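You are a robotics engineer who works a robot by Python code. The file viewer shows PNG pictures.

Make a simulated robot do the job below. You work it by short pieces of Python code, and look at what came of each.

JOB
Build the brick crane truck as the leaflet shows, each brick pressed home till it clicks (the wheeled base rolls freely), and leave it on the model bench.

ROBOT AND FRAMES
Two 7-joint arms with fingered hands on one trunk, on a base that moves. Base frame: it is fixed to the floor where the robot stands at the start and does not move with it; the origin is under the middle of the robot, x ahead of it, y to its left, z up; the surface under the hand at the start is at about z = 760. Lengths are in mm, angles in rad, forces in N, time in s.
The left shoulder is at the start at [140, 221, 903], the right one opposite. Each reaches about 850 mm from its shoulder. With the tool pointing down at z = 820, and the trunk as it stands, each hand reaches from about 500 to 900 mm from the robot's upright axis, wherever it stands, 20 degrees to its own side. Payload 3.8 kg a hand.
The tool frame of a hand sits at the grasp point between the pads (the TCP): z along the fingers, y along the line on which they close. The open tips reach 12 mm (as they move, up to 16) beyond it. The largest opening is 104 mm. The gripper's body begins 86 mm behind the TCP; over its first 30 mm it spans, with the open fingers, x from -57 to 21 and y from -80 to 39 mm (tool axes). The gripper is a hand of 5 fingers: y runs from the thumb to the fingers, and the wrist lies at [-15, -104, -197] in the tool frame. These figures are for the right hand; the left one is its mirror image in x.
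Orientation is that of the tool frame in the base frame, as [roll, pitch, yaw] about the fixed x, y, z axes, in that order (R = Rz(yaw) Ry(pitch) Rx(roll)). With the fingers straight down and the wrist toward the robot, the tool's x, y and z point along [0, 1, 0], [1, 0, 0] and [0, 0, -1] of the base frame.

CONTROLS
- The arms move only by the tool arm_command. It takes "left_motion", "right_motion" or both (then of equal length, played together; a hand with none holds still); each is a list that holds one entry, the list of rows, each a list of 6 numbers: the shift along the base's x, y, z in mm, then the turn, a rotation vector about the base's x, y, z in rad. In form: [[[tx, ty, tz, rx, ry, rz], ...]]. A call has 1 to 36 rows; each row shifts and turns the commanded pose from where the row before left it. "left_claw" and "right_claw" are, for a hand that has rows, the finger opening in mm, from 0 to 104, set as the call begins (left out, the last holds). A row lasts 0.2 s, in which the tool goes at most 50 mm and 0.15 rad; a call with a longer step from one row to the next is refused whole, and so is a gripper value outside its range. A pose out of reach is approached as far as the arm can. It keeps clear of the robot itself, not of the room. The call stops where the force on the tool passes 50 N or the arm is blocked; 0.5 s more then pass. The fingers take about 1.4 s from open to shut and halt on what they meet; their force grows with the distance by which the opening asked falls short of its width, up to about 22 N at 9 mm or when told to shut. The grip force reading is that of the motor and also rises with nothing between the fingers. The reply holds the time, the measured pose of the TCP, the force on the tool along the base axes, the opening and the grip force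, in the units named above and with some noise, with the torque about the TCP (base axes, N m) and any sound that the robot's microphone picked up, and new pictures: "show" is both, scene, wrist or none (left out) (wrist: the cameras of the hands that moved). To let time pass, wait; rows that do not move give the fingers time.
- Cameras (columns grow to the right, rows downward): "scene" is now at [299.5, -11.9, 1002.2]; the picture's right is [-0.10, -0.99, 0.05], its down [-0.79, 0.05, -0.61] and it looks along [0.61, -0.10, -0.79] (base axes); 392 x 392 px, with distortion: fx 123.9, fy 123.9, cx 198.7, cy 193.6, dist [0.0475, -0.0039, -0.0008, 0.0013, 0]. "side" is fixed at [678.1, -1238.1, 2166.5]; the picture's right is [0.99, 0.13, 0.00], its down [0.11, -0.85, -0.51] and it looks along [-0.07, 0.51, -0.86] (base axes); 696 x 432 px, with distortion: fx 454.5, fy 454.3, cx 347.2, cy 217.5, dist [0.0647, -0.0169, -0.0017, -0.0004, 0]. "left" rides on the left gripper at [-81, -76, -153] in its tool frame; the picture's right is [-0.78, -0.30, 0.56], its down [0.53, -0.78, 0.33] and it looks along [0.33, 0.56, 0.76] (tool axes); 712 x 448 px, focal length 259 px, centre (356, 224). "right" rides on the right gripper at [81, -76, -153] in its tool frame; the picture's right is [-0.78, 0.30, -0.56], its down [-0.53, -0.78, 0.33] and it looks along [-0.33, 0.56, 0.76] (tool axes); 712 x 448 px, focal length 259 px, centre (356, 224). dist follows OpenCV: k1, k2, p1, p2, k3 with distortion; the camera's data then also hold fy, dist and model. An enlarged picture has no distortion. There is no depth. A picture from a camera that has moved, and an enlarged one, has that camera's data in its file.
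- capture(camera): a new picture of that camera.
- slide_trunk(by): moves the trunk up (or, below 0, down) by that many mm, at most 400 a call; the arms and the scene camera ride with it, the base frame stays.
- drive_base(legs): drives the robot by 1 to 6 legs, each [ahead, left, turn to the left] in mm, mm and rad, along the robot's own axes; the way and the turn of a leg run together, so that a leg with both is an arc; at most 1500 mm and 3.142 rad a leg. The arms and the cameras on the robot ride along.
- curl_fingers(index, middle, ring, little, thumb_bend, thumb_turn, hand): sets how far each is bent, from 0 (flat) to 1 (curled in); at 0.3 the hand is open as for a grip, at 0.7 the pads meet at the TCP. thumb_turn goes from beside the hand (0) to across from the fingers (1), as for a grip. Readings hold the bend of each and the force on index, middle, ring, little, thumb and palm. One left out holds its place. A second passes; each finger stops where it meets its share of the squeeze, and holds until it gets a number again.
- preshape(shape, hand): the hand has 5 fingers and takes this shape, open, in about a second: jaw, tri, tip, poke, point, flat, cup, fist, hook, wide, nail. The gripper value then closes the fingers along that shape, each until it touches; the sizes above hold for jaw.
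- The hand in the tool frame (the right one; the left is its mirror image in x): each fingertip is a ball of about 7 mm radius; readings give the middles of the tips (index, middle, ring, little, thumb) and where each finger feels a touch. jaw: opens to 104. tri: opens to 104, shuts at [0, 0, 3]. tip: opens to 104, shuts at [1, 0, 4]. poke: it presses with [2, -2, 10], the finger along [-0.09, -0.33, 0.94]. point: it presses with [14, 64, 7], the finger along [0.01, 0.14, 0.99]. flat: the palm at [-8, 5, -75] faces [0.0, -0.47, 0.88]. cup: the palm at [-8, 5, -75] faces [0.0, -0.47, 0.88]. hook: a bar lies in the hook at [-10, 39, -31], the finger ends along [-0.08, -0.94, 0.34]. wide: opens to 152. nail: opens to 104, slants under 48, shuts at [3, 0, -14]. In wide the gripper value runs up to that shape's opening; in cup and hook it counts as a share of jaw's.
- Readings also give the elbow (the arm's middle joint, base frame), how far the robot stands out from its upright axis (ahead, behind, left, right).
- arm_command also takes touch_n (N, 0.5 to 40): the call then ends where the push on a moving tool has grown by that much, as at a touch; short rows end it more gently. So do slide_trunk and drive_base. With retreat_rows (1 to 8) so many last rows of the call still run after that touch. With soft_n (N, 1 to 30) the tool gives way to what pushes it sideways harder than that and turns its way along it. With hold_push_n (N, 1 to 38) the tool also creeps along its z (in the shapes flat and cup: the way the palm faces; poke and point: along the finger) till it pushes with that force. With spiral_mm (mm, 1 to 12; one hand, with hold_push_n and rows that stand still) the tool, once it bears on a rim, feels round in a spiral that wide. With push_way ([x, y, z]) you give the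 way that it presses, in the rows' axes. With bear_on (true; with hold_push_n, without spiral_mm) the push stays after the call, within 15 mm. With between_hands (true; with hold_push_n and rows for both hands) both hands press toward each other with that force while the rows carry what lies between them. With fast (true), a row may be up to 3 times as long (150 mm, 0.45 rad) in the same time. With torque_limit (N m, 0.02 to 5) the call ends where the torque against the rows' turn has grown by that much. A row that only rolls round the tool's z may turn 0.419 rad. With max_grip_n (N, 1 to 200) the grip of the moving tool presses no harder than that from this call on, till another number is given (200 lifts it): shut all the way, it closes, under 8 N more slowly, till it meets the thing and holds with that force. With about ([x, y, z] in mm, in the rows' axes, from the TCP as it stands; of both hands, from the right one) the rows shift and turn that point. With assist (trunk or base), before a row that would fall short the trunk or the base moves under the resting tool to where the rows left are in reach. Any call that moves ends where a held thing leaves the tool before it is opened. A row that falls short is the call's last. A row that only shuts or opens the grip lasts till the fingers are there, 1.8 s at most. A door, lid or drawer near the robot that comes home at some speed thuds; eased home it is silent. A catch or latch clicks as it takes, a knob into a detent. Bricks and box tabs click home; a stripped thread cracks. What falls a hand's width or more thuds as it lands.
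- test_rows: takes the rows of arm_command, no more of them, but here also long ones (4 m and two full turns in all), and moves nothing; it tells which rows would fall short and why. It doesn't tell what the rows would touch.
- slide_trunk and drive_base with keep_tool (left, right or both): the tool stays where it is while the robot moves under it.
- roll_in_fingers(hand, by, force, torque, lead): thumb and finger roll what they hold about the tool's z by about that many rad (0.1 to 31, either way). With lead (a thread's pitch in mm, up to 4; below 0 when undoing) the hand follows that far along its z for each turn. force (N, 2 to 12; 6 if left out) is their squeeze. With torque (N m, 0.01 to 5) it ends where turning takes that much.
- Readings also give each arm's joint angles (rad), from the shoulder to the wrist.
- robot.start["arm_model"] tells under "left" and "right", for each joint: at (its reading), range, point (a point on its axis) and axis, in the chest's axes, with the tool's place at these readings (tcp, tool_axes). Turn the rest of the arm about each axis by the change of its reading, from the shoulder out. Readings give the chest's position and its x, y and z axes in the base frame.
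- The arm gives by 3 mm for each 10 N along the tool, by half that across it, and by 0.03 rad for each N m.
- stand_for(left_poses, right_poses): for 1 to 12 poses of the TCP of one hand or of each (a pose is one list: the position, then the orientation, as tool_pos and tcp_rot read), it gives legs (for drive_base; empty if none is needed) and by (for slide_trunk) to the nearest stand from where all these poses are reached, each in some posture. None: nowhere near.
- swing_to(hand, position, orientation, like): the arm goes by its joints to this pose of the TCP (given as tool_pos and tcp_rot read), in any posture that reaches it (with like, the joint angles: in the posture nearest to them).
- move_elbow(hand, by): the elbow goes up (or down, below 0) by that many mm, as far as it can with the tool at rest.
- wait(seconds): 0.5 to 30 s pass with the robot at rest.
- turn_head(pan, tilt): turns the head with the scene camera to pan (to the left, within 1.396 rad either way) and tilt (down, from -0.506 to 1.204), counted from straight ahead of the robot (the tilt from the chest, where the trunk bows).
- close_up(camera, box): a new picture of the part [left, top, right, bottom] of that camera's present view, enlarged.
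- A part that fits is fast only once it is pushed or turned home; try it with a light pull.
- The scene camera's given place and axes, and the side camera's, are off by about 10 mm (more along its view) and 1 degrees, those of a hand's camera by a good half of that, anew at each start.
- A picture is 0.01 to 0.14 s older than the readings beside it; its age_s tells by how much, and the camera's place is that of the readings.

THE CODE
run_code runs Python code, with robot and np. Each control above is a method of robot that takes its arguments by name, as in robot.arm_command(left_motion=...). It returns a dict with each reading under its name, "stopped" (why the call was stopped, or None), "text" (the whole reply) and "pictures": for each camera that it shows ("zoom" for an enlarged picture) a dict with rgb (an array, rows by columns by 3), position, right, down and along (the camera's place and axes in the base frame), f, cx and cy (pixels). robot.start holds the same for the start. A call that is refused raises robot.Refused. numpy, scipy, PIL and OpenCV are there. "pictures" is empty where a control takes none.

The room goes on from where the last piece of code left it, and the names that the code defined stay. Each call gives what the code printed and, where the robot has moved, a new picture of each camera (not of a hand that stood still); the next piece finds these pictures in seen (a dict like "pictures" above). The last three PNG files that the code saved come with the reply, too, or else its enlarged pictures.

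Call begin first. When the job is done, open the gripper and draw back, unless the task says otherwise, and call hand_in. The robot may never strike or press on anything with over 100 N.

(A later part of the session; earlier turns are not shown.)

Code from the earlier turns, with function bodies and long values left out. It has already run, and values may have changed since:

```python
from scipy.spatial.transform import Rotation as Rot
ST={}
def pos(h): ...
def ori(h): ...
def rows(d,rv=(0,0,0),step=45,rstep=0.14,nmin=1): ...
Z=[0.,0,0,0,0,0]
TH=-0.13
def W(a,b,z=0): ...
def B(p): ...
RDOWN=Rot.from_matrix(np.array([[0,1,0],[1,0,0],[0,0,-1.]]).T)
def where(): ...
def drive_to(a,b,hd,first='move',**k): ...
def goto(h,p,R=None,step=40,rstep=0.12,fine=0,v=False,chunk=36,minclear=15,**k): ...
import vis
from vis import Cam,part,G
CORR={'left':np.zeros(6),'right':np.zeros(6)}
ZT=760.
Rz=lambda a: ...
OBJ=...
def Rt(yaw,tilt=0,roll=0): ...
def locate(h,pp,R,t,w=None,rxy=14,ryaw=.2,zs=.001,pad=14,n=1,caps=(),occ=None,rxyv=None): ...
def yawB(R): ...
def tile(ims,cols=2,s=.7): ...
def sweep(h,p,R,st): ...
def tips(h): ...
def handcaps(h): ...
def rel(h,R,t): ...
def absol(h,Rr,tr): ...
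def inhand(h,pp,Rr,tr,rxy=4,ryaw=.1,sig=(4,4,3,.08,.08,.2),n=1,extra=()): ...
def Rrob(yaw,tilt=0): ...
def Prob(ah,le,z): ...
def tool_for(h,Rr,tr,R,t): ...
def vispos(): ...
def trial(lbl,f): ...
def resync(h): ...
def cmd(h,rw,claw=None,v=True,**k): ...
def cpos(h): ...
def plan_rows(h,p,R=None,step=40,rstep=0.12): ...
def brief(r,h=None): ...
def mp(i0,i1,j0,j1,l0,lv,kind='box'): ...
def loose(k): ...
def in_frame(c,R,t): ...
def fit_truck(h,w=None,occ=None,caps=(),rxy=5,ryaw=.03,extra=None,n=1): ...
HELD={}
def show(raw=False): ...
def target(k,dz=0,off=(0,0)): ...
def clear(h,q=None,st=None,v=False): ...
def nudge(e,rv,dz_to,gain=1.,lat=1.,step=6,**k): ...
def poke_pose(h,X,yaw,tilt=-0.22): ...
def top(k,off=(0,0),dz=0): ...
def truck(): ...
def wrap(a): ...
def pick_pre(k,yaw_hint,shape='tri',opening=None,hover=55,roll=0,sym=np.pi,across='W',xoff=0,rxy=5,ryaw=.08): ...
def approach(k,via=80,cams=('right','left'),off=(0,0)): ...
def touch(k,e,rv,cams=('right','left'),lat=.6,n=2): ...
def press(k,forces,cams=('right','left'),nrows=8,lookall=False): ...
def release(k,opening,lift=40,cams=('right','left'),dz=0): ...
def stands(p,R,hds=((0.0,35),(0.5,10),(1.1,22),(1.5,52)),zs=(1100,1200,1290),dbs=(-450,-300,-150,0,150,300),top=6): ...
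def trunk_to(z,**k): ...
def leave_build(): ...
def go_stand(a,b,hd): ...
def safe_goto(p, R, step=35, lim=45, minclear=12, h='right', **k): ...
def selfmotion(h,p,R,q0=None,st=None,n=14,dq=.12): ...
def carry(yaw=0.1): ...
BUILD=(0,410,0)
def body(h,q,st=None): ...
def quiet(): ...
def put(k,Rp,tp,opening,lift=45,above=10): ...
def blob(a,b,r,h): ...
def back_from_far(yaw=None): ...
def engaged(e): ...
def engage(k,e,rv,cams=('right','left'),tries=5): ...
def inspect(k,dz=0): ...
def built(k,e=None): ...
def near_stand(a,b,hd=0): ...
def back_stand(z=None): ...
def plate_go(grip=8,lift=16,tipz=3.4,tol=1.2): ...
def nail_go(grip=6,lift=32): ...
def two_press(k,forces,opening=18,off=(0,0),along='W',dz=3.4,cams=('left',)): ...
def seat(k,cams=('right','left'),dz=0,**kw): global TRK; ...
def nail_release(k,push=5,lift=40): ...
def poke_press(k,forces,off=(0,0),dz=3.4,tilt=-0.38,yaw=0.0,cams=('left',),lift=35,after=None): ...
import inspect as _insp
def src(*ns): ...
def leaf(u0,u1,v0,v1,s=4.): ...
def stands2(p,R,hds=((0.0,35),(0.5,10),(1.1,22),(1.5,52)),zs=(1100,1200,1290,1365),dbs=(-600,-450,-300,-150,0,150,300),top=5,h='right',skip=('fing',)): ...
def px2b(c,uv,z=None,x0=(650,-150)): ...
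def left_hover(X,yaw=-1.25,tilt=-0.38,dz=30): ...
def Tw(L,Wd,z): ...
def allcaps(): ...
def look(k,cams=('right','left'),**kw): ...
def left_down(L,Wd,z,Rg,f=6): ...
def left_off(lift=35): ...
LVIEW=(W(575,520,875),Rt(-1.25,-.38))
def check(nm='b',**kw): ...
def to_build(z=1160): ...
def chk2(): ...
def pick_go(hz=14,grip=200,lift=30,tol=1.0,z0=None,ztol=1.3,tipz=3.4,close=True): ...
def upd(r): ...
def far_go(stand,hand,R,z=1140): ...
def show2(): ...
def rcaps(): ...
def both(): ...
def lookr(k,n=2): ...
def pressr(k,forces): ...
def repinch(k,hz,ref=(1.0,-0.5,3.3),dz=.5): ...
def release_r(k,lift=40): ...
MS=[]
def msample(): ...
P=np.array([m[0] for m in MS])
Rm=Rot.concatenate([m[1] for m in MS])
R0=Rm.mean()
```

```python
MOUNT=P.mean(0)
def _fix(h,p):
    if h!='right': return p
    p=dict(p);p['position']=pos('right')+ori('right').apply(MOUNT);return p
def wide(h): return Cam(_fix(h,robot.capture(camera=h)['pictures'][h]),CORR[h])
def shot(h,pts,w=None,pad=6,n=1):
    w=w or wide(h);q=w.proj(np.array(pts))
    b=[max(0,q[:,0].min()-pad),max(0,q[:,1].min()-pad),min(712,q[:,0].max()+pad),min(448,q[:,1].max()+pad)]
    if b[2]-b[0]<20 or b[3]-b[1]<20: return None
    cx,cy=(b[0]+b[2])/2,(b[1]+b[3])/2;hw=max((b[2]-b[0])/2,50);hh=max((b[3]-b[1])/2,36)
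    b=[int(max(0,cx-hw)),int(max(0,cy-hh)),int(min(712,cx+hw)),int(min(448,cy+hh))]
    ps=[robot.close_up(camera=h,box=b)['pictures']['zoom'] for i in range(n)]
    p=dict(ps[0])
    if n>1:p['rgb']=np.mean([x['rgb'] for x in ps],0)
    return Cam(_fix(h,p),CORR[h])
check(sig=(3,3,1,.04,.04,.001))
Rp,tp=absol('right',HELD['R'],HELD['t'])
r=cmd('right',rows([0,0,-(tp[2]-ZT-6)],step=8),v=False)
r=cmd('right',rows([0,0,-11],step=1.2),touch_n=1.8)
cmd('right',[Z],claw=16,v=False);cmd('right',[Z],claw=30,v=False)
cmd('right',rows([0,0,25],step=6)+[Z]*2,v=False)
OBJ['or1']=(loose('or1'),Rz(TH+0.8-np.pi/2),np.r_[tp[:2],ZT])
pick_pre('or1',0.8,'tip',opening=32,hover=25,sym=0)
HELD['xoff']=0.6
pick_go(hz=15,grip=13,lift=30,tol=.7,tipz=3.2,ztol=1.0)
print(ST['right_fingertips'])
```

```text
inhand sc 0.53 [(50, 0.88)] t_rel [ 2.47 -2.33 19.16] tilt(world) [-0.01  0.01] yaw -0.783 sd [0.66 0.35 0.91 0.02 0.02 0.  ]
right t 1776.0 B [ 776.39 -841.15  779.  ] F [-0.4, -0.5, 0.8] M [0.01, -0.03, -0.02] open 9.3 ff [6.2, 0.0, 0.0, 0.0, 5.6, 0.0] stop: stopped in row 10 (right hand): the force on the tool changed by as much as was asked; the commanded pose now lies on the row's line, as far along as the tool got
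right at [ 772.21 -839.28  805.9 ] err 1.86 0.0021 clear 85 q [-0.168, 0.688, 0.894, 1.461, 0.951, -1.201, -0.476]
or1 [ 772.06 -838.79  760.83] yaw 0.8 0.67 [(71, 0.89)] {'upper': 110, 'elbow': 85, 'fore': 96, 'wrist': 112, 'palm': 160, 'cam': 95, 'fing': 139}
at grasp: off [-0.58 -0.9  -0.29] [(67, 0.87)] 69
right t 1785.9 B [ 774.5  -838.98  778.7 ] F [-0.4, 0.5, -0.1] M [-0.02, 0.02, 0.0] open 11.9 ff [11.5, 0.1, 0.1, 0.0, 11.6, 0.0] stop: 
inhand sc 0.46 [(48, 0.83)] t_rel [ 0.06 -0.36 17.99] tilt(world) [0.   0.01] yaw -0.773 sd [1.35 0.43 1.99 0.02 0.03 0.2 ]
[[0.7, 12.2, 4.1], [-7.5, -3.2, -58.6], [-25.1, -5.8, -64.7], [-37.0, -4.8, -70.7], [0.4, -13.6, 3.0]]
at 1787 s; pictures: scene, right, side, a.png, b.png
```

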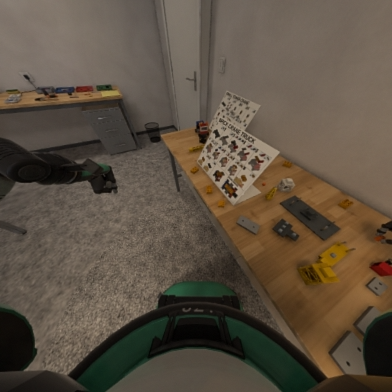

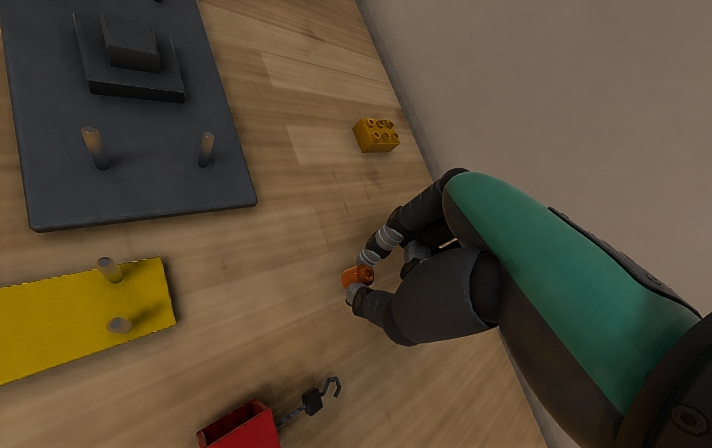

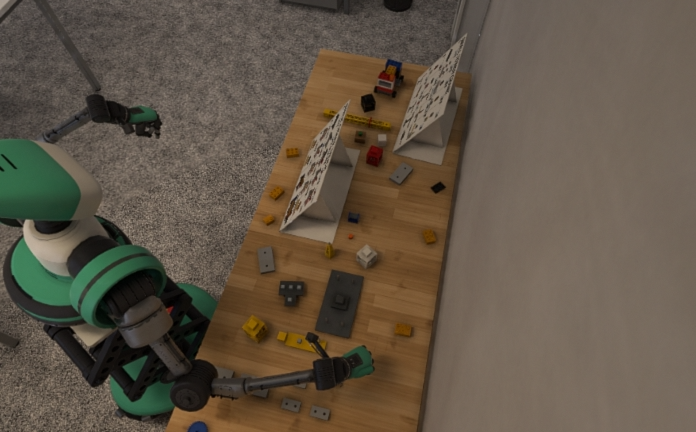

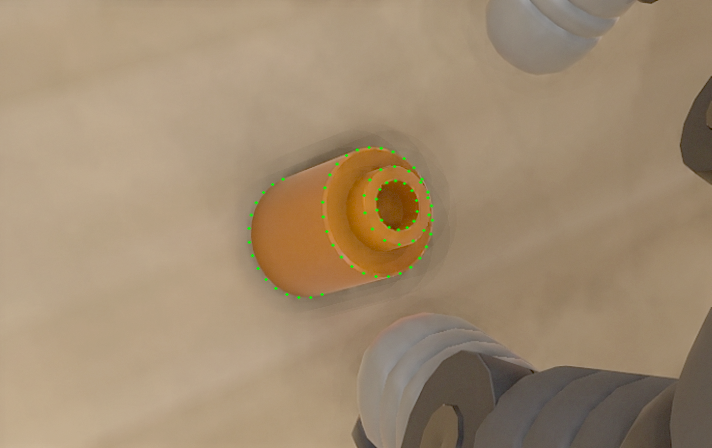

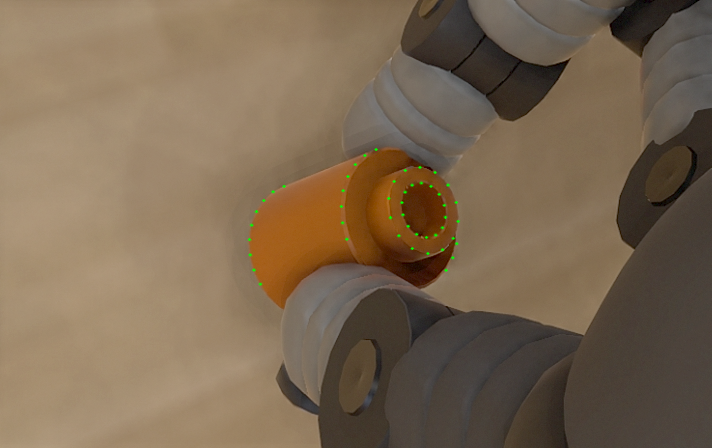

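```python
back_from_far()
to_build()
check(sig=(2,2,1.5,.05,.05,.001))
p,Rg=target('or1',45);print('tool yaw',yawB(Rg*RDOWN.inv()))
goto('right',np.r_[p[:2],max(p[2],pos('right')[2])],Rg,step=30,chunk=4)
goto('right',p,Rg,step=25);cmd('right',[Z]*2,v=False)
e,rv=lookr('or1')
Rl=left_hover(Tw(-48,0,51.6+7.5),dz=30)
left_down(-48,0,51.6,Rl,f=5)
cmd('left',[[0,0,-0.5,0,0,0],Z,Z])
e,rv=lookr('or1')
nudge(e,rv*[.4,.4,0],14);e,rv=lookr('or1')
nudge(e,rv*[.3,.3,0],7.2,lat=.8);e,rv=lookr('or1')
show();show2()
```

```text
right at [ 773.57 -840.41  958.8 ] {'upper': 155, 'elbow': 130, 'fore': 157, 'wrist': 207, 'palm': 161, 'cam': 250, 'fing': 139} [-0.159, 0.887, 1.054, 1.602, 1.018, -1.515, -0.311]
trunk 1365.6 stop: None clear 566 139
right at [ 773.78 -809.62 1140.1 ] {'upper': 337, 'elbow': 312, 'fore': 226, 'wrist': 208, 'palm': 161, 'cam': 279, 'fing': 140} [0.009, 0.841, 0.824, 1.524, 0.841, -1.497, -0.305]
drive -> [-150.77 -826.92    1.1 ] stop: None []
None [0.344, 0.63, 0.908, 1.524, 0.496, -1.682, -0.532] [ 260.14 -925.28 1161.4 ] 291
right at [ 220.59 -466.94 1144.5 ] err 2.07 0.0038 clear 295 q [0.456, 0.243, -0.202, 2.019, 0.255, -1.759, 0.227]
drive -> [ -73.11 -830.08   -0.01] stop: None []
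drive -> [-70.04 413.81  -0.01] stop: None []
drive -> [ -4.21 413.24  -0.01] stop: None []
trunk 1161.0 stop: None clear 431 109
build [485.97 234.78 939.3 ] [0.517, 0.286, -0.202, 2.168, 0.281, -1.82, 0.276] 107 187
inhand sc 0.46 [(48, 0.79)] t_rel [ 0.03 -0.85 17.98] tilt(world) [ 0.01 -0.01] yaw -1.49 sd [0.71 0.65 1.21 0.02 0.02 0.  ]
tool yaw -0.11465929076909465
err L,W,z [-0.78  0.72 46.9 ] rot [0.002, -0.008, 0.001] | truck [627.45 322.51 792.89] [('r', 0.74, 0.81), ('l', 0.59, 0.49)] piece 0.41 [(60, 0.8), (60, 0.8)] sd [0.32 0.33 0.14]
left at [635.05 374.18 884.1 ] err 1.69 0.0073 clear 105 q [1.031, 0.147, -0.574, 1.026, 1.33, -1.089, -0.956]
truck by left [626.51 324.35 792.18] 0.72 [(2089, 0.68)] move [ -1.32  -0.01 -18.12]
left tip off [  0.27   0.01 -12.2 ] 0.71 [(1964, 0.66)]
left t 1837.1 B [632.32 372.72 851.6 ] F [-0.9, 0.1, 5.2] M [-0.06, 0.03, 0.03] open 0.0 ff [5.0, 0.0, 0.1, 0.1, 0.0, 0.0] stop: 
tip in truck [-44.8  -0.2  57.4] [626.78 323.81 792.48] [(1865, 0.66)]
left t 1839.0 B [635.07 373.28 852.2 ] F [3.7, -0.4, 6.5] M [0.01, -0.01, -0.01] open 0.0 ff [7.3, 0.0, 0.0, 0.0, 0.0, 0.0] stop: 
err L,W,z [ 2.35  1.21 46.64] rot [0.0, -0.009, -0.001] | truck [627.07 325.93 792.65] [('r', 0.72, 0.75), ('l', 0.55, 0.51)] piece 0.41 [(59, 0.85), (57, 0.79)] sd [0.32 0.33 0.15]
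err L,W,z [ 2.22  1.11 13.47] rot [-0.007, -0.006, 0.002] | truck [625.05 327.49 792.44] [('r', 0.58, 0.61), ('l', 0.5, 0.53)] piece 0.43 [(58, 0.83), (57, 0.68)] sd [0.31 0.31 0.2 ]
err L,W,z [-2.2  -2.03  7.67] rot [-0.004, -0.008, -0.004] | truck [625.24 325.86 793.54] [('r', 0.57, 0.74), ('l', 0.57, 0.6)] piece 0.45 [(57, 0.88), (57, 0.77)] sd [0.31 0.31 0.22]
at 1843 s; pictures: scene, right, left, side, a.png, b.png, c.png
```

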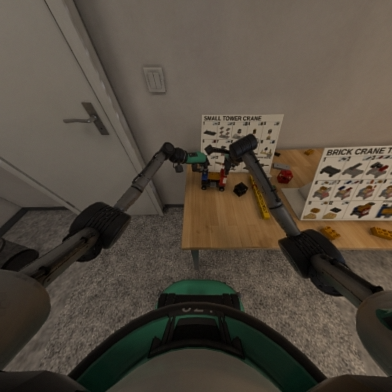

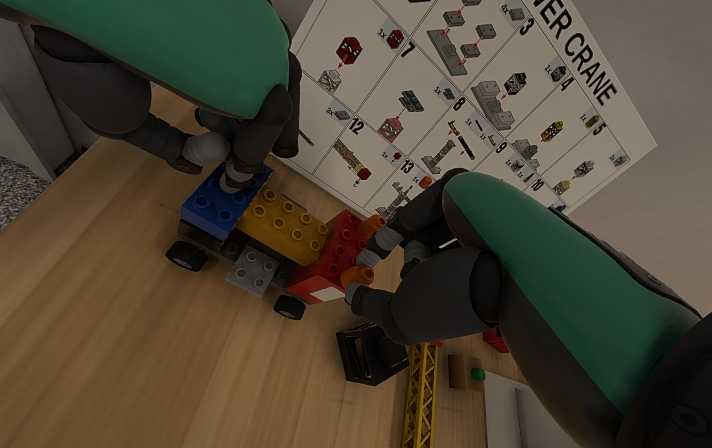

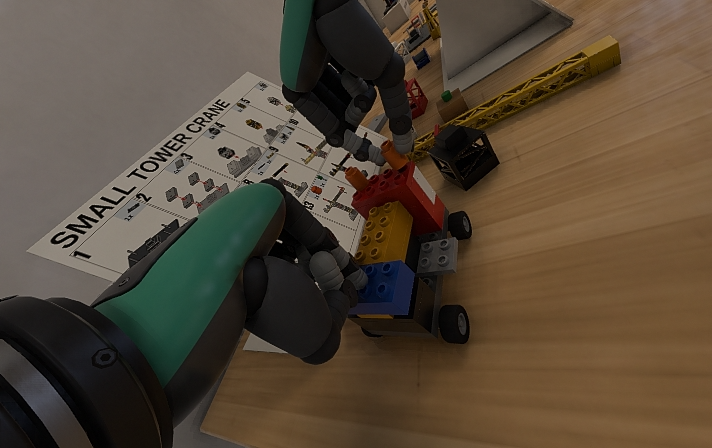

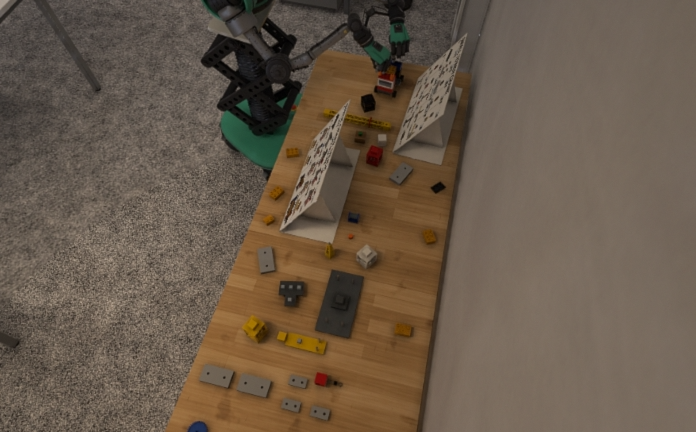

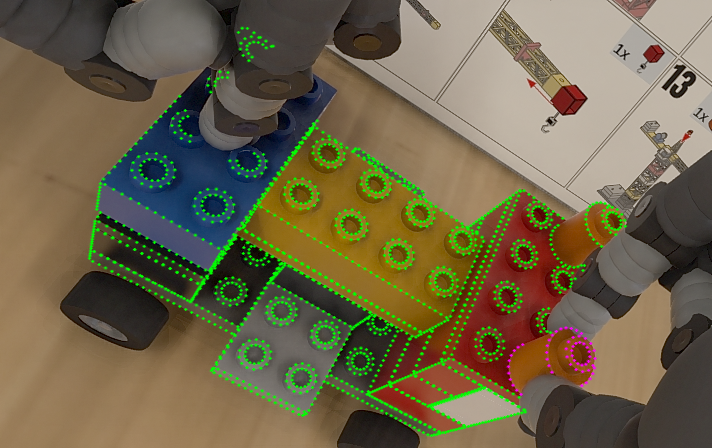

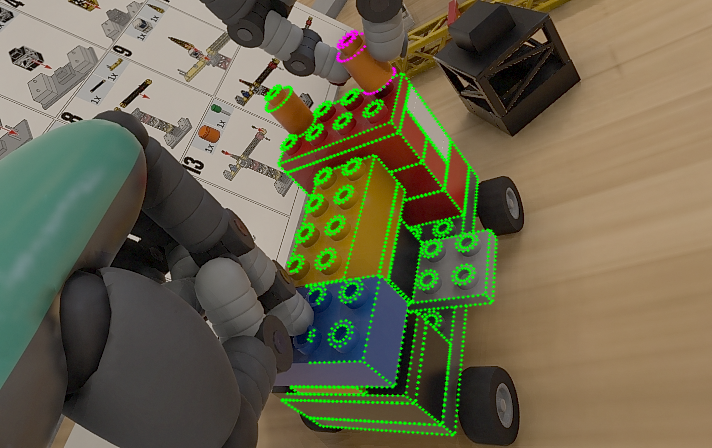

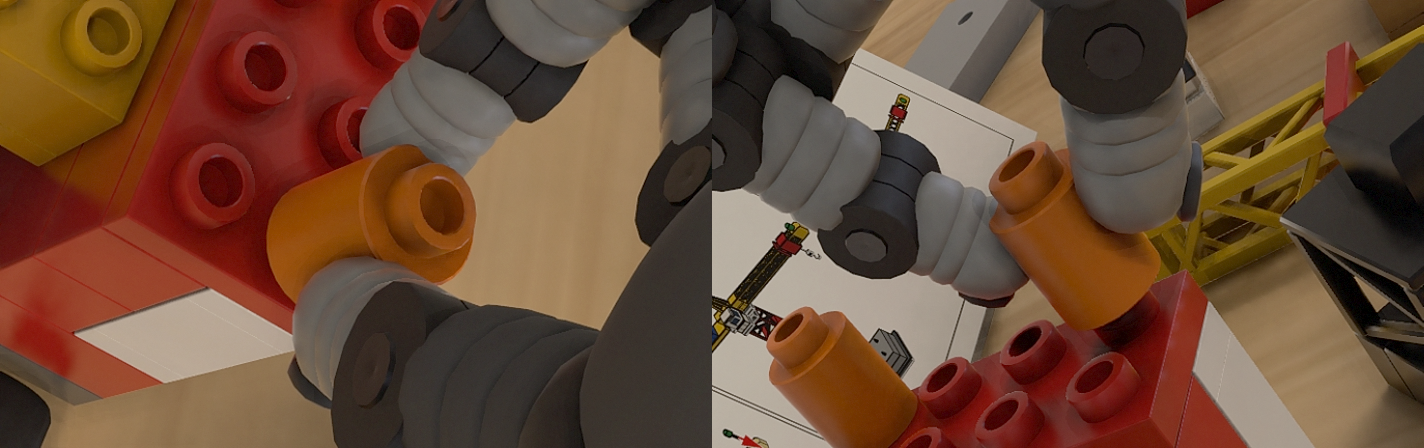

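```python
def engage_r(k,e,rv,tries=4):
    for j in range(tries):
        for i in range(6):
            if np.linalg.norm(e[:2])<.8 and e[2]>5: break
            R=HELD['T0'][0];d=R.apply([-e[0]*.6,-e[1]*.6,(6.8-e[2])*(.6 if e[2]>5 else 1.)])
            cmd('right',[list(map(float,np.r_[d,0,0,0])),Z,Z],v=False);e,rv=lookr(k,1)
        r=cmd('right',rows([0,0,-(e[2]+.5)],step=1),touch_n=1.8,v=False);print('touch',bool(r['stopped']),r['right_wrist_force'])
        e,rv=lookr(k)
        if np.linalg.norm(e[:2]-[.1,.1])<.5 and e[2]<3.95: return e,rv
    raise RuntimeError('not engaged')
try: e,rv=engage_r('or1',e,rv)
finally: show2()
```

```text
err L,W,z [-1.69 -0.52  6.88] rot [-0.005, -0.009, -0.007] | truck [626.78 325.3  791.51] [('r', 0.61, 0.74), ('l', 0.56, 0.61)] piece 0.44 [(58, 0.9), (59, 0.8)] sd [0.31 0.3  0.22]
err L,W,z [4.43 2.06 7.02] rot [-0.001, -0.007, -0.001] | truck [625.27 330.5  794.09] [('r', 0.45, 0.49), ('l', 0.41, 0.39)] piece 0.44 [(59, 0.83), (58, 0.71)] sd [0.32 0.33 0.23]
err L,W,z [-1.06 -1.57  7.19] rot [-0.005, -0.008, -0.006] | truck [625.7  327.33 792.51] [('r', 0.61, 0.73), ('l', 0.62, 0.59)] piece 0.43 [(57, 0.86), (57, 0.75)] sd [0.31 0.31 0.22]
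err L,W,z [ 0.32 -0.44  6.95] rot [-0.006, -0.009, -0.009] | truck [626.42 328.19 793.31] [('r', 0.61, 0.72), ('l', 0.63, 0.6)] piece 0.43 [(58, 0.88), (58, 0.76)] sd [0.32 0.3  0.21]
touch True [1.0, -0.3, 1.5]
err L,W,z [ 0.14 -0.53  4.64] rot [-0.001, 0.001, -0.014] | truck [624.42 328.45 791.59] [('r', 0.61, 0.74), ('l', 0.6, 0.62)] piece 0.44 [(57, 0.91), (57, 0.75)] sd [0.32 0.3  0.23]
err L,W,z [1.37 0.62 6.43] rot [-0.008, -0.007, -0.013] | truck [625.75 329.9  791.29] [('r', 0.61, 0.73), ('l', 0.65, 0.58)] piece 0.43 [(57, 0.86), (57, 0.79)] sd [0.32 0.31 0.22]
err L,W,z [-2.73 -0.32  6.8 ] rot [-0.003, -0.009, -0.015] | truck [625.2  325.68 792.32] [('r', 0.6, 0.75), ('l', 0.6, 0.59)] piece 0.43 [(58, 0.88), (57, 0.77)] sd [0.31 0.3  0.23]
err L,W,z [-0.97  0.19  7.31] rot [-0.004, -0.008, -0.015] | truck [626.39 327.34 792.13] [('r', 0.66, 0.75), ('l', 0.63, 0.6)] piece 0.44 [(58, 0.88), (58, 0.78)] sd [0.31 0.3  0.21]
err L,W,z [2.67 0.72 5.99] rot [-0.008, -0.008, -0.015] | truck [627.13 329.68 792.81] [('r', 0.62, 0.67), ('l', 0.65, 0.56)] piece 0.44 [(58, 0.86), (58, 0.76)] sd [0.32 0.3  0.22]
err L,W,z [-0.41 -1.05  6.69] rot [-0.005, -0.009, -0.016] | truck [626.81 327.9  791.55] [('r', 0.61, 0.74), ('l', 0.63, 0.62)] piece 0.44 [(57, 0.88), (57, 0.79)] sd [0.31 0.31 0.21]
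err L,W,z [-0.9  -0.68  6.5 ] rot [-0.005, -0.009, -0.016] | truck [626.54 327.44 791.79] [('r', 0.63, 0.74), ('l', 0.63, 0.6)] piece 0.43 [(57, 0.88), (58, 0.76)] sd [0.32 0.31 0.22]
touch True [-0.4, 0.8, 1.3]
err L,W,z [0.18 0.11 3.25] rot [-0.008, -0.003, -0.025] | truck [626.31 329.27 792.38] [('r', 0.65, 0.73), ('l', 0.61, 0.6)] piece 0.44 [(58, 0.86), (58, 0.74)] sd [0.31 0.29 0.23]
at 1857 s; pictures: scene, right, side, c.png
```

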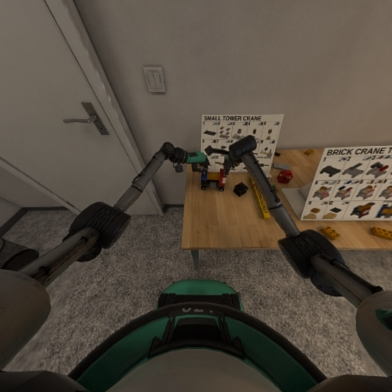

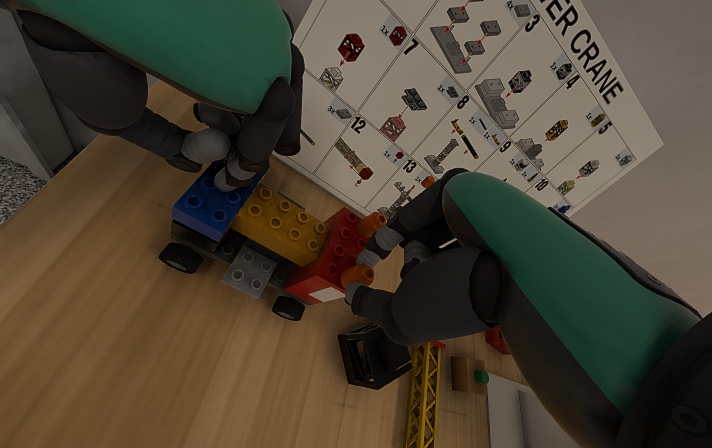

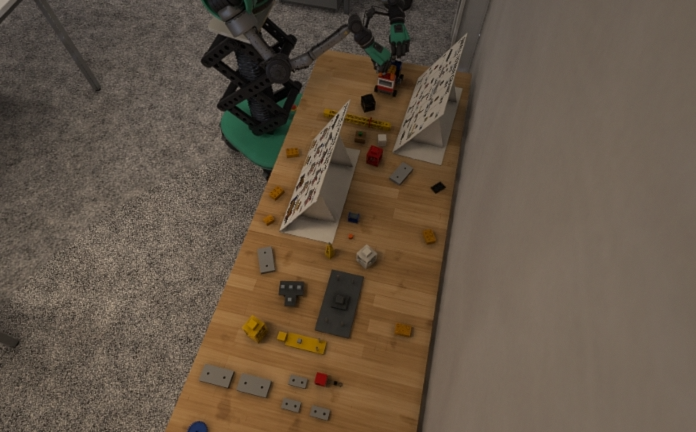

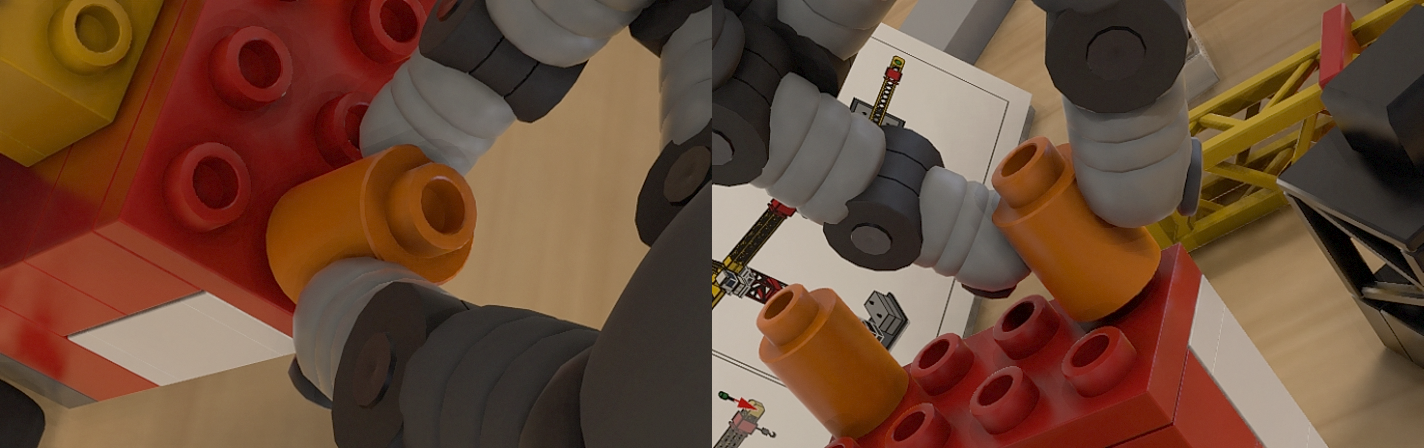

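```python
ok,e,rv=pressr('or1',(4,6,8));print(ok,ST['left_wrist_force']);show2()
```

```text
right t 1858.3 B [597.93 273.22 875.4 ] F [-0.3, 0.4, 2.6] M [-0.02, 0.0, 0.0] open 11.0 ff [11.8, 0.0, 0.0, 0.0, 12.4, 0.1] stop: 
err L,W,z [0.19 0.12 2.37] rot [-0.011, -0.001, -0.028] | truck [626.08 327.7  792.57] [('r', 0.62, 0.73), ('l', 0.62, 0.62)] piece 0.44 [(58, 0.88), (59, 0.81)] sd [0.31 0.3  0.22]
   ## SOUND 1860.2 heard: click
right t 1860.2 B [597.7 274.2 872.7] F [-0.8, 0.1, 4.7] M [0.02, 0.03, 0.01] open 11.0 ff [11.9, 0.0, 0.0, 0.1, 13.1, 0.0] stop: 
   > heard: click
err L,W,z [0.19 0.12 0.38] rot [-0.002, -0.003, -0.027] | truck [625.81 328.55 791.88] [('r', 0.65, 0.74), ('l', 0.66, 0.6)] piece 0.47 [(58, 0.81), (54, 0.76)] sd [0.33 0.31 0.24]
True [0.5, 1.7, -0.9]
at 1860 s; pictures: scene, right, side, c.png
```

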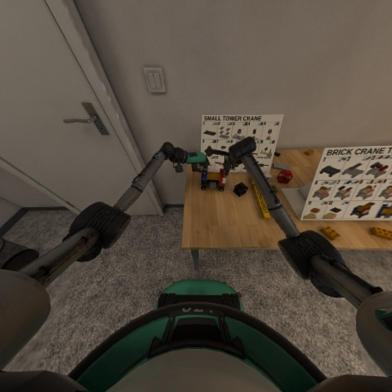

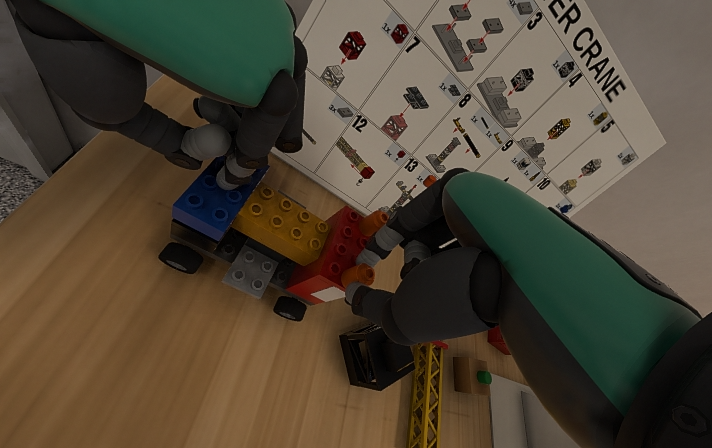

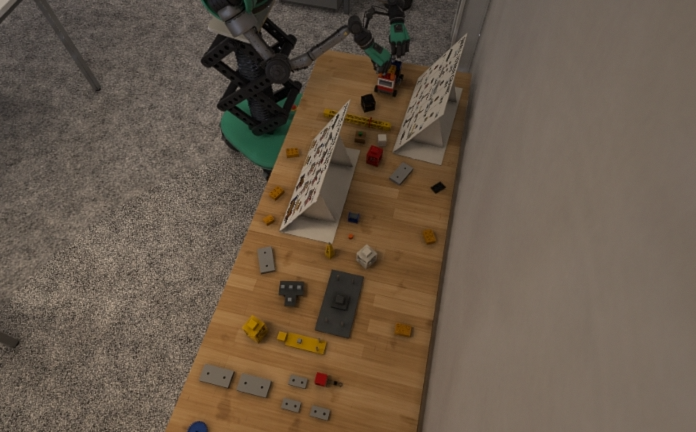

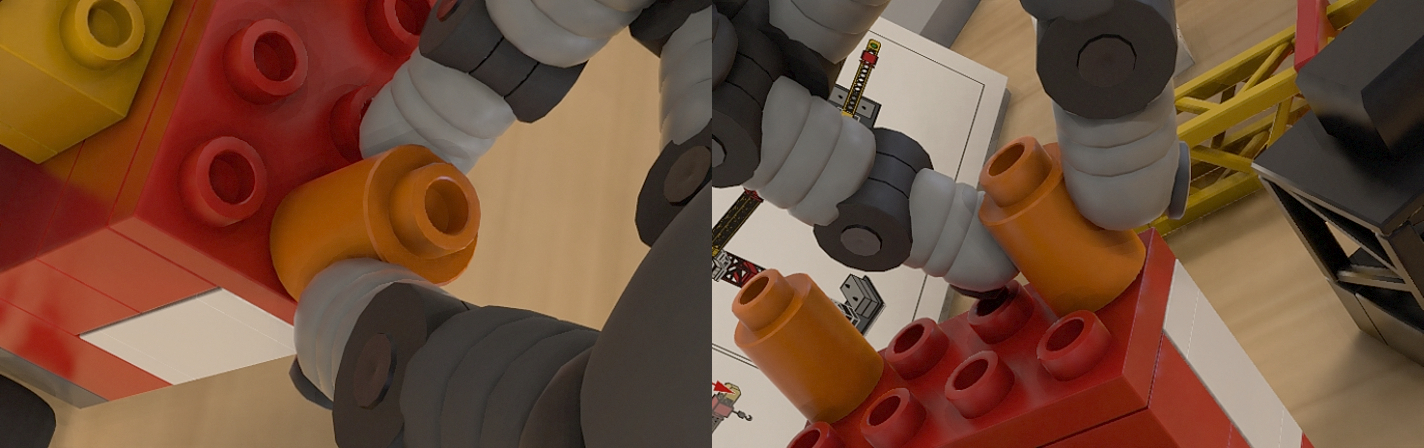

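```python
cmd('right',[Z]*5,hold_push_n=1,push_way=[0,0,-1],v=False)
cmd('right',[Z],claw=17,v=False);cmd('right',[[0,0,2.5,0,0,0]],v=False);cmd('right',[Z],claw=22,v=False)
cmd('right',rows([0,0,40],step=6)+[Z]*2)
e,rv=seat('or1',dz=.5,rxy=7,caps=rcaps(),n=2);built('or1',e)
cmd('left',rows([0,0,35],step=7),v=False);goto('left',pos('left')+W(-30,90,20),None,step=30)
cmd('right',[Z]*2,v=False);e,rv=seat('or1',dz=.5,rxy=7);show()
upd(robot.preshape(shape='tri',hand='right'));cmd('right',[Z],claw=48,max_grip_n=200,v=False)
def leave_low():
    goto('right',np.r_[pos('right')[:2],max(pos('right')[2],ZT+215)],None,step=30)
    goto('left',W(500,620,950),Rt(-0.7),chunk=4)
    goto('left',Prob(430,300,950),Rrob(0),chunk=4)
    goto('right',Prob(490,-170,ZT+215),Rrob(0.1),chunk=4)
leave_low()
drive_to(-200,410,0);drive_to(-200,120,0);resync('left');resync('right')
goto('right',W(320,-110,900),Rt(-1.17),step=30,chunk=3,v=True)
pick_pre('y23a',-1.17,'tri',hover=50,rxy=8,ryaw=.1)
```

```text
right t 1866.1 B [597.26 275.25 914.4 ] F [0.0, -0.1, -0.9] M [0.01, -0.02, -0.03] open 21.0 ff [0.0, 0.0, 0.0, 0.0, 0.0, 0.0] stop: 
err L,W,z [-1.97 -0.94  2.34] rot [-0.009, 0.028, 0.031] | truck [626.97 323.06 790.52] [('r', 0.61, 0.78), ('l', 0.68, 0.61)] piece 0.27 [(70, 0.8), (63, 0.3)] sd [0.43 0.31 0.29]
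err L,W,z [-0.01  0.12  0.58] rot [0.003, -0.022, 0.0] | truck [626.95 323.07 790.55] [('r', 0.61, 0.77), ('l', 0.7, 0.62)] piece 0.68 [(70, 0.83), (59, 0.93)] sd [0.28 0.24 0.18]
err L,W,z [-0.05  0.07  0.83] rot [0.004, -0.023, 0.0] | truck [627.   322.97 790.44] [('r', 0.63, 0.82), ('l', 0.67, 0.62)] piece 0.67 [(60, 0.9), (62, 0.92)] sd [0.28 0.24 0.2 ]
drive -> [-203.48  408.57   -0.01] stop: None []
drive -> [-200.99  118.75   -0.02] stop: None []
right at [ 321.14 -107.48  899.4 ] err 2.83 0.0063 clear 105 q [1.309, 0.728, -1.253, 1.808, 0.712, -2.011, 2.014]
right at [ 341.66 -123.25  828.9 ] err 1.57 0.0071 clear 53 q [1.237, 0.705, -1.318, 1.655, 0.639, -1.836, 1.995]
y23a [ 342.17 -121.64  760.13] yaw -1.169 0.59 [(282, 0.98)] {'upper': 385, 'elbow': 360, 'fore': 186, 'wrist': 168, 'palm': 106, 'cam': 89, 'fing': 53}
at 1891 s; pictures: scene, right, left, side, b.png, a.png
```

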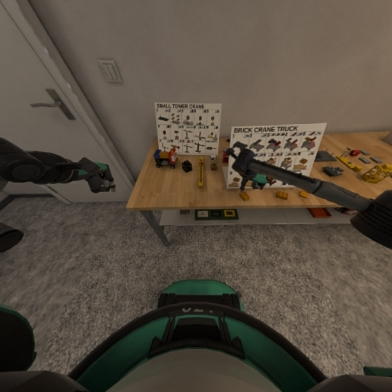

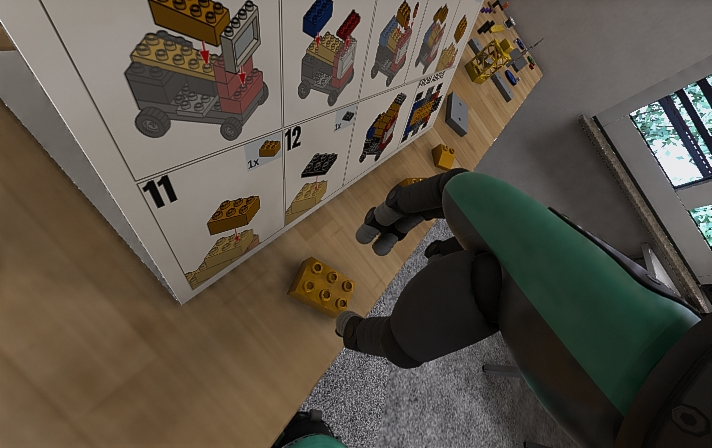

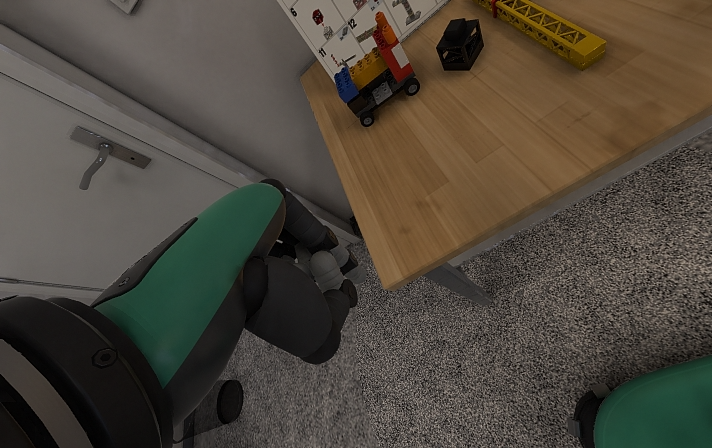

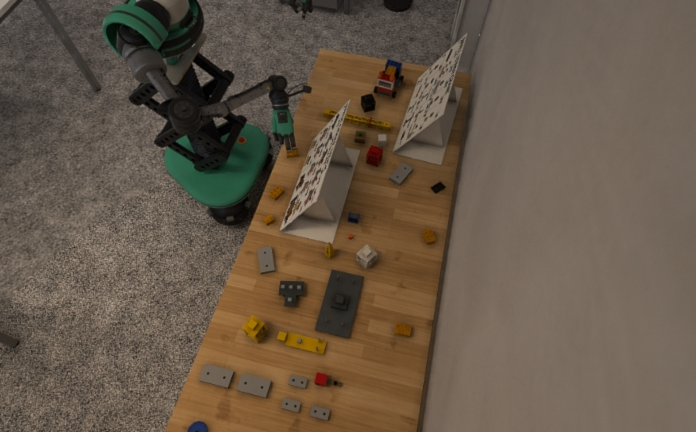

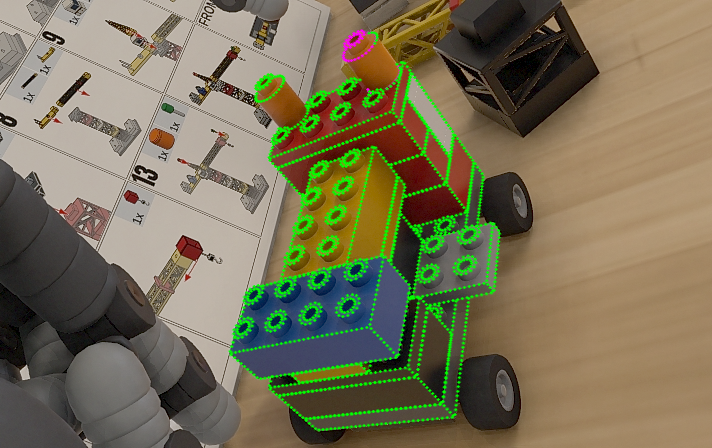

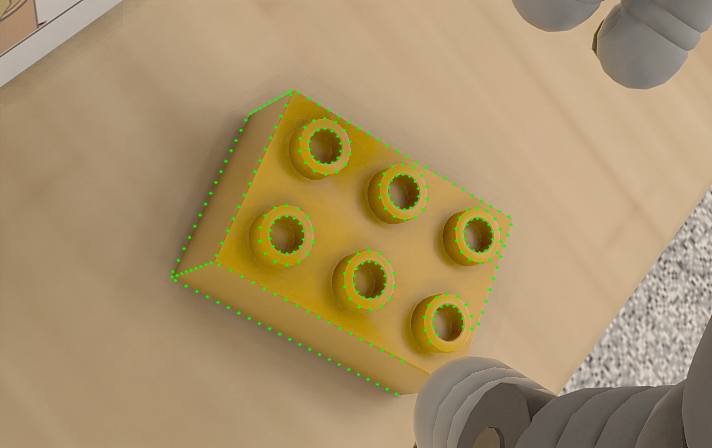

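```python
HELD['xoff']=-1.
pick_go(hz=14,lift=40)
def return_low(z=None):
    z=z or ZT+215
    p=B(pos('right'));goto('right',W(min(p[0],320),p[1],z),None,step=30)
    goto('right',Prob(490,-170,z),Rrob(0.1),step=30,chunk=4)
    w=where();drive_to(w[0],BUILD[1],0);drive_to(*BUILD);resync('left');resync('right')
    goto('left',W(510,610,930),Rt(-0.8,-.15),chunk=4);goto('left',*LVIEW,chunk=4)
    print('build',B(pos('right')),ST['right_joint angles'],clear('right'),clear('left'),ST['chest position'][2])
return_low()
check()
e,rv=approach('y23a',via=60,off=(-4,0));show()
```

```text
at grasp: off [-0.28  0.56  0.64] [(284, 0.95)] 26
right t 1895.5 B [ 343.85 -121.45  777.9 ] F [0.4, 0.1, -1.0] M [-0.02, 0.0, -0.01] open 22.3 ff [11.1, 9.7, 0.0, 0.0, 20.8, 0.0] stop: 
inhand sc 0.58 [(229, 0.97)] t_rel [-2.8  -2.93 17.63] tilt(world) [0.02 0.  ] yaw -2.694 sd [0.23 0.37 0.45 0.01 0.01 0.  ]
drive -> [-199.71  410.58    0.01] stop: None []
drive -> [ -2.04 408.28   0.  ] stop: None []
build [487.38 236.28 973.8 ] [1.696, 1.122, -1.494, 2.192, 1.056, -1.281, 1.044] 138 186 1156.9
inhand sc 0.63 [(221, 0.95)] t_rel [-1.97 -3.63 17.26] tilt(world) [0.01 0.02] yaw -1.447 sd [0.41 0.36 0.55 0.01 0.01 0.01]
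err L,W,z [-5.51 -0.82 25.94] rot [-0.007, 0.019, -0.007] | truck [626.94 322.69 792.71] [('r', 0.69, 0.81), ('l', 0.62, 0.59)] piece 0.66 [(222, 0.97), (213, 0.92)] sd [0.11 0.14 0.09]
err L,W,z [-4.8  -0.62 13.93] rot [-0.003, 0.004, -0.002] | truck [627.17 321.82 792.93] [('r', 0.65, 0.82), ('l', 0.57, 0.59)] piece 0.68 [(223, 0.97), (216, 0.88)] sd [0.11 0.14 0.09]
err L,W,z [-4.54  0.53  9.36] rot [0.008, -0.005, 0.007] | truck [626.91 320.99 792.35] [('r', 0.65, 0.8), ('l', 0.56, 0.6)] piece 0.68 [(219, 0.97), (215, 0.93)] sd [0.11 0.14 0.09]
at 1919 s; pictures: scene, right, left, side, a.png, b.png
```

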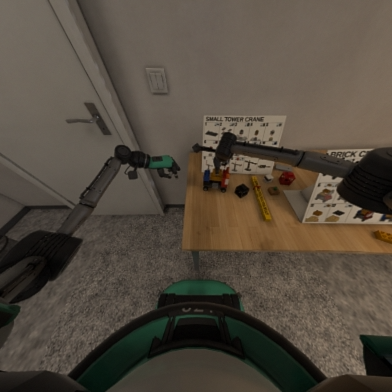

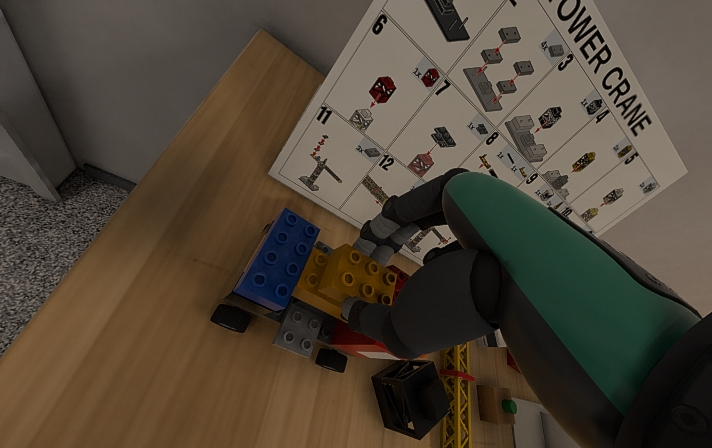

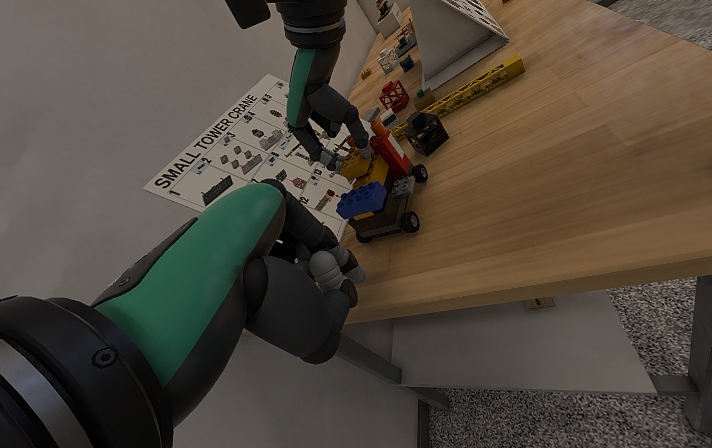

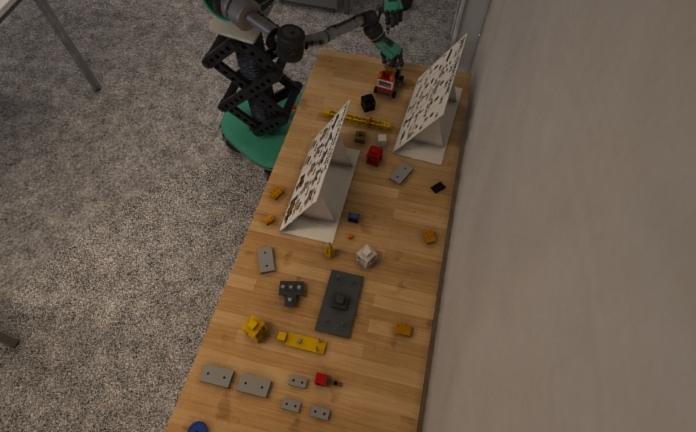

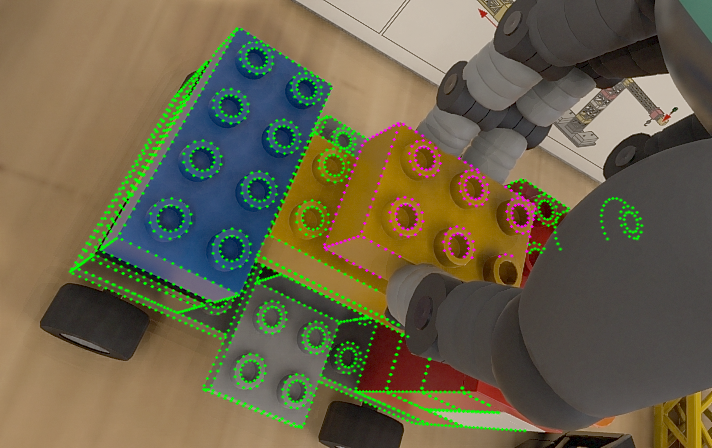

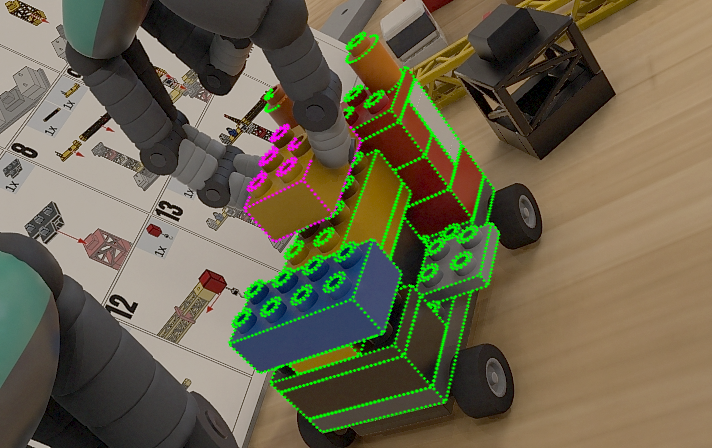

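```python
nudge(e,rv,7.5,lat=.95);e,rv=look('y23a')
e,rv=engage('y23a',e,rv)
ok,e,rv=press('y23a',(8,16,22,28),lookall=True);print(ok);show()
```

```text
err L,W,z [ 0.19 -0.16  7.55] rot [-0.003, 0.004, -0.002] | truck [625.5  320.27 791.92] [('r', 0.63, 0.8), ('l', 0.59, 0.6)] piece 0.68 [(219, 0.97), (214, 0.93)] sd [0.11 0.14 0.09]
touch F [-0.3, -0.4, 1.3] stopped []
err L,W,z [ 0.11 -0.12  3.81] rot [-0.002, -0.004, -0.001] | truck [625.37 321.79 791.53] [('r', 0.64, 0.8), ('l', 0.59, 0.58)] piece 0.69 [(220, 0.99), (216, 0.94)] sd [0.11 0.14 0.09]
right t 1923.8 B [628.62 316.16 863.3 ] F [-1.7, 0.3, 7.5] M [-0.02, 0.04, -0.05] open 22.6 ff [11.7, 10.6, 0.0, 0.0, 23.6, 0.0] stop: 
err L,W,z [ 0.12 -0.09  3.49] rot [0.008, -0.004, 0.0] | truck [626.58 322.75 792.07] [('r', 0.65, 0.8), ('l', 0.6, 0.61)] piece 0.66 [(231, 0.98), (214, 0.94)] sd [0.11 0.14 0.09]
   ## SOUND 1926.1 heard: click
right t 1926.1 B [629.13 317.64 858.9 ] F [-0.4, 0.9, 15.0] M [0.04, 0.1, -0.06] open 23.1 ff [12.2, 11.0, 0.0, 0.1, 24.4, 0.0] stop: 
   > heard: click
err L,W,z [ 0.09 -0.09  0.46] rot [0.012, -0.002, 0.0] | truck [626.48 323.78 791.54] [('r', 0.63, 0.79), ('l', 0.59, 0.6)] piece 0.68 [(223, 0.98), (204, 0.96)] sd [0.12 0.15 0.09]
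True
at 1926 s; pictures: scene, right, side, a.png, b.png
```

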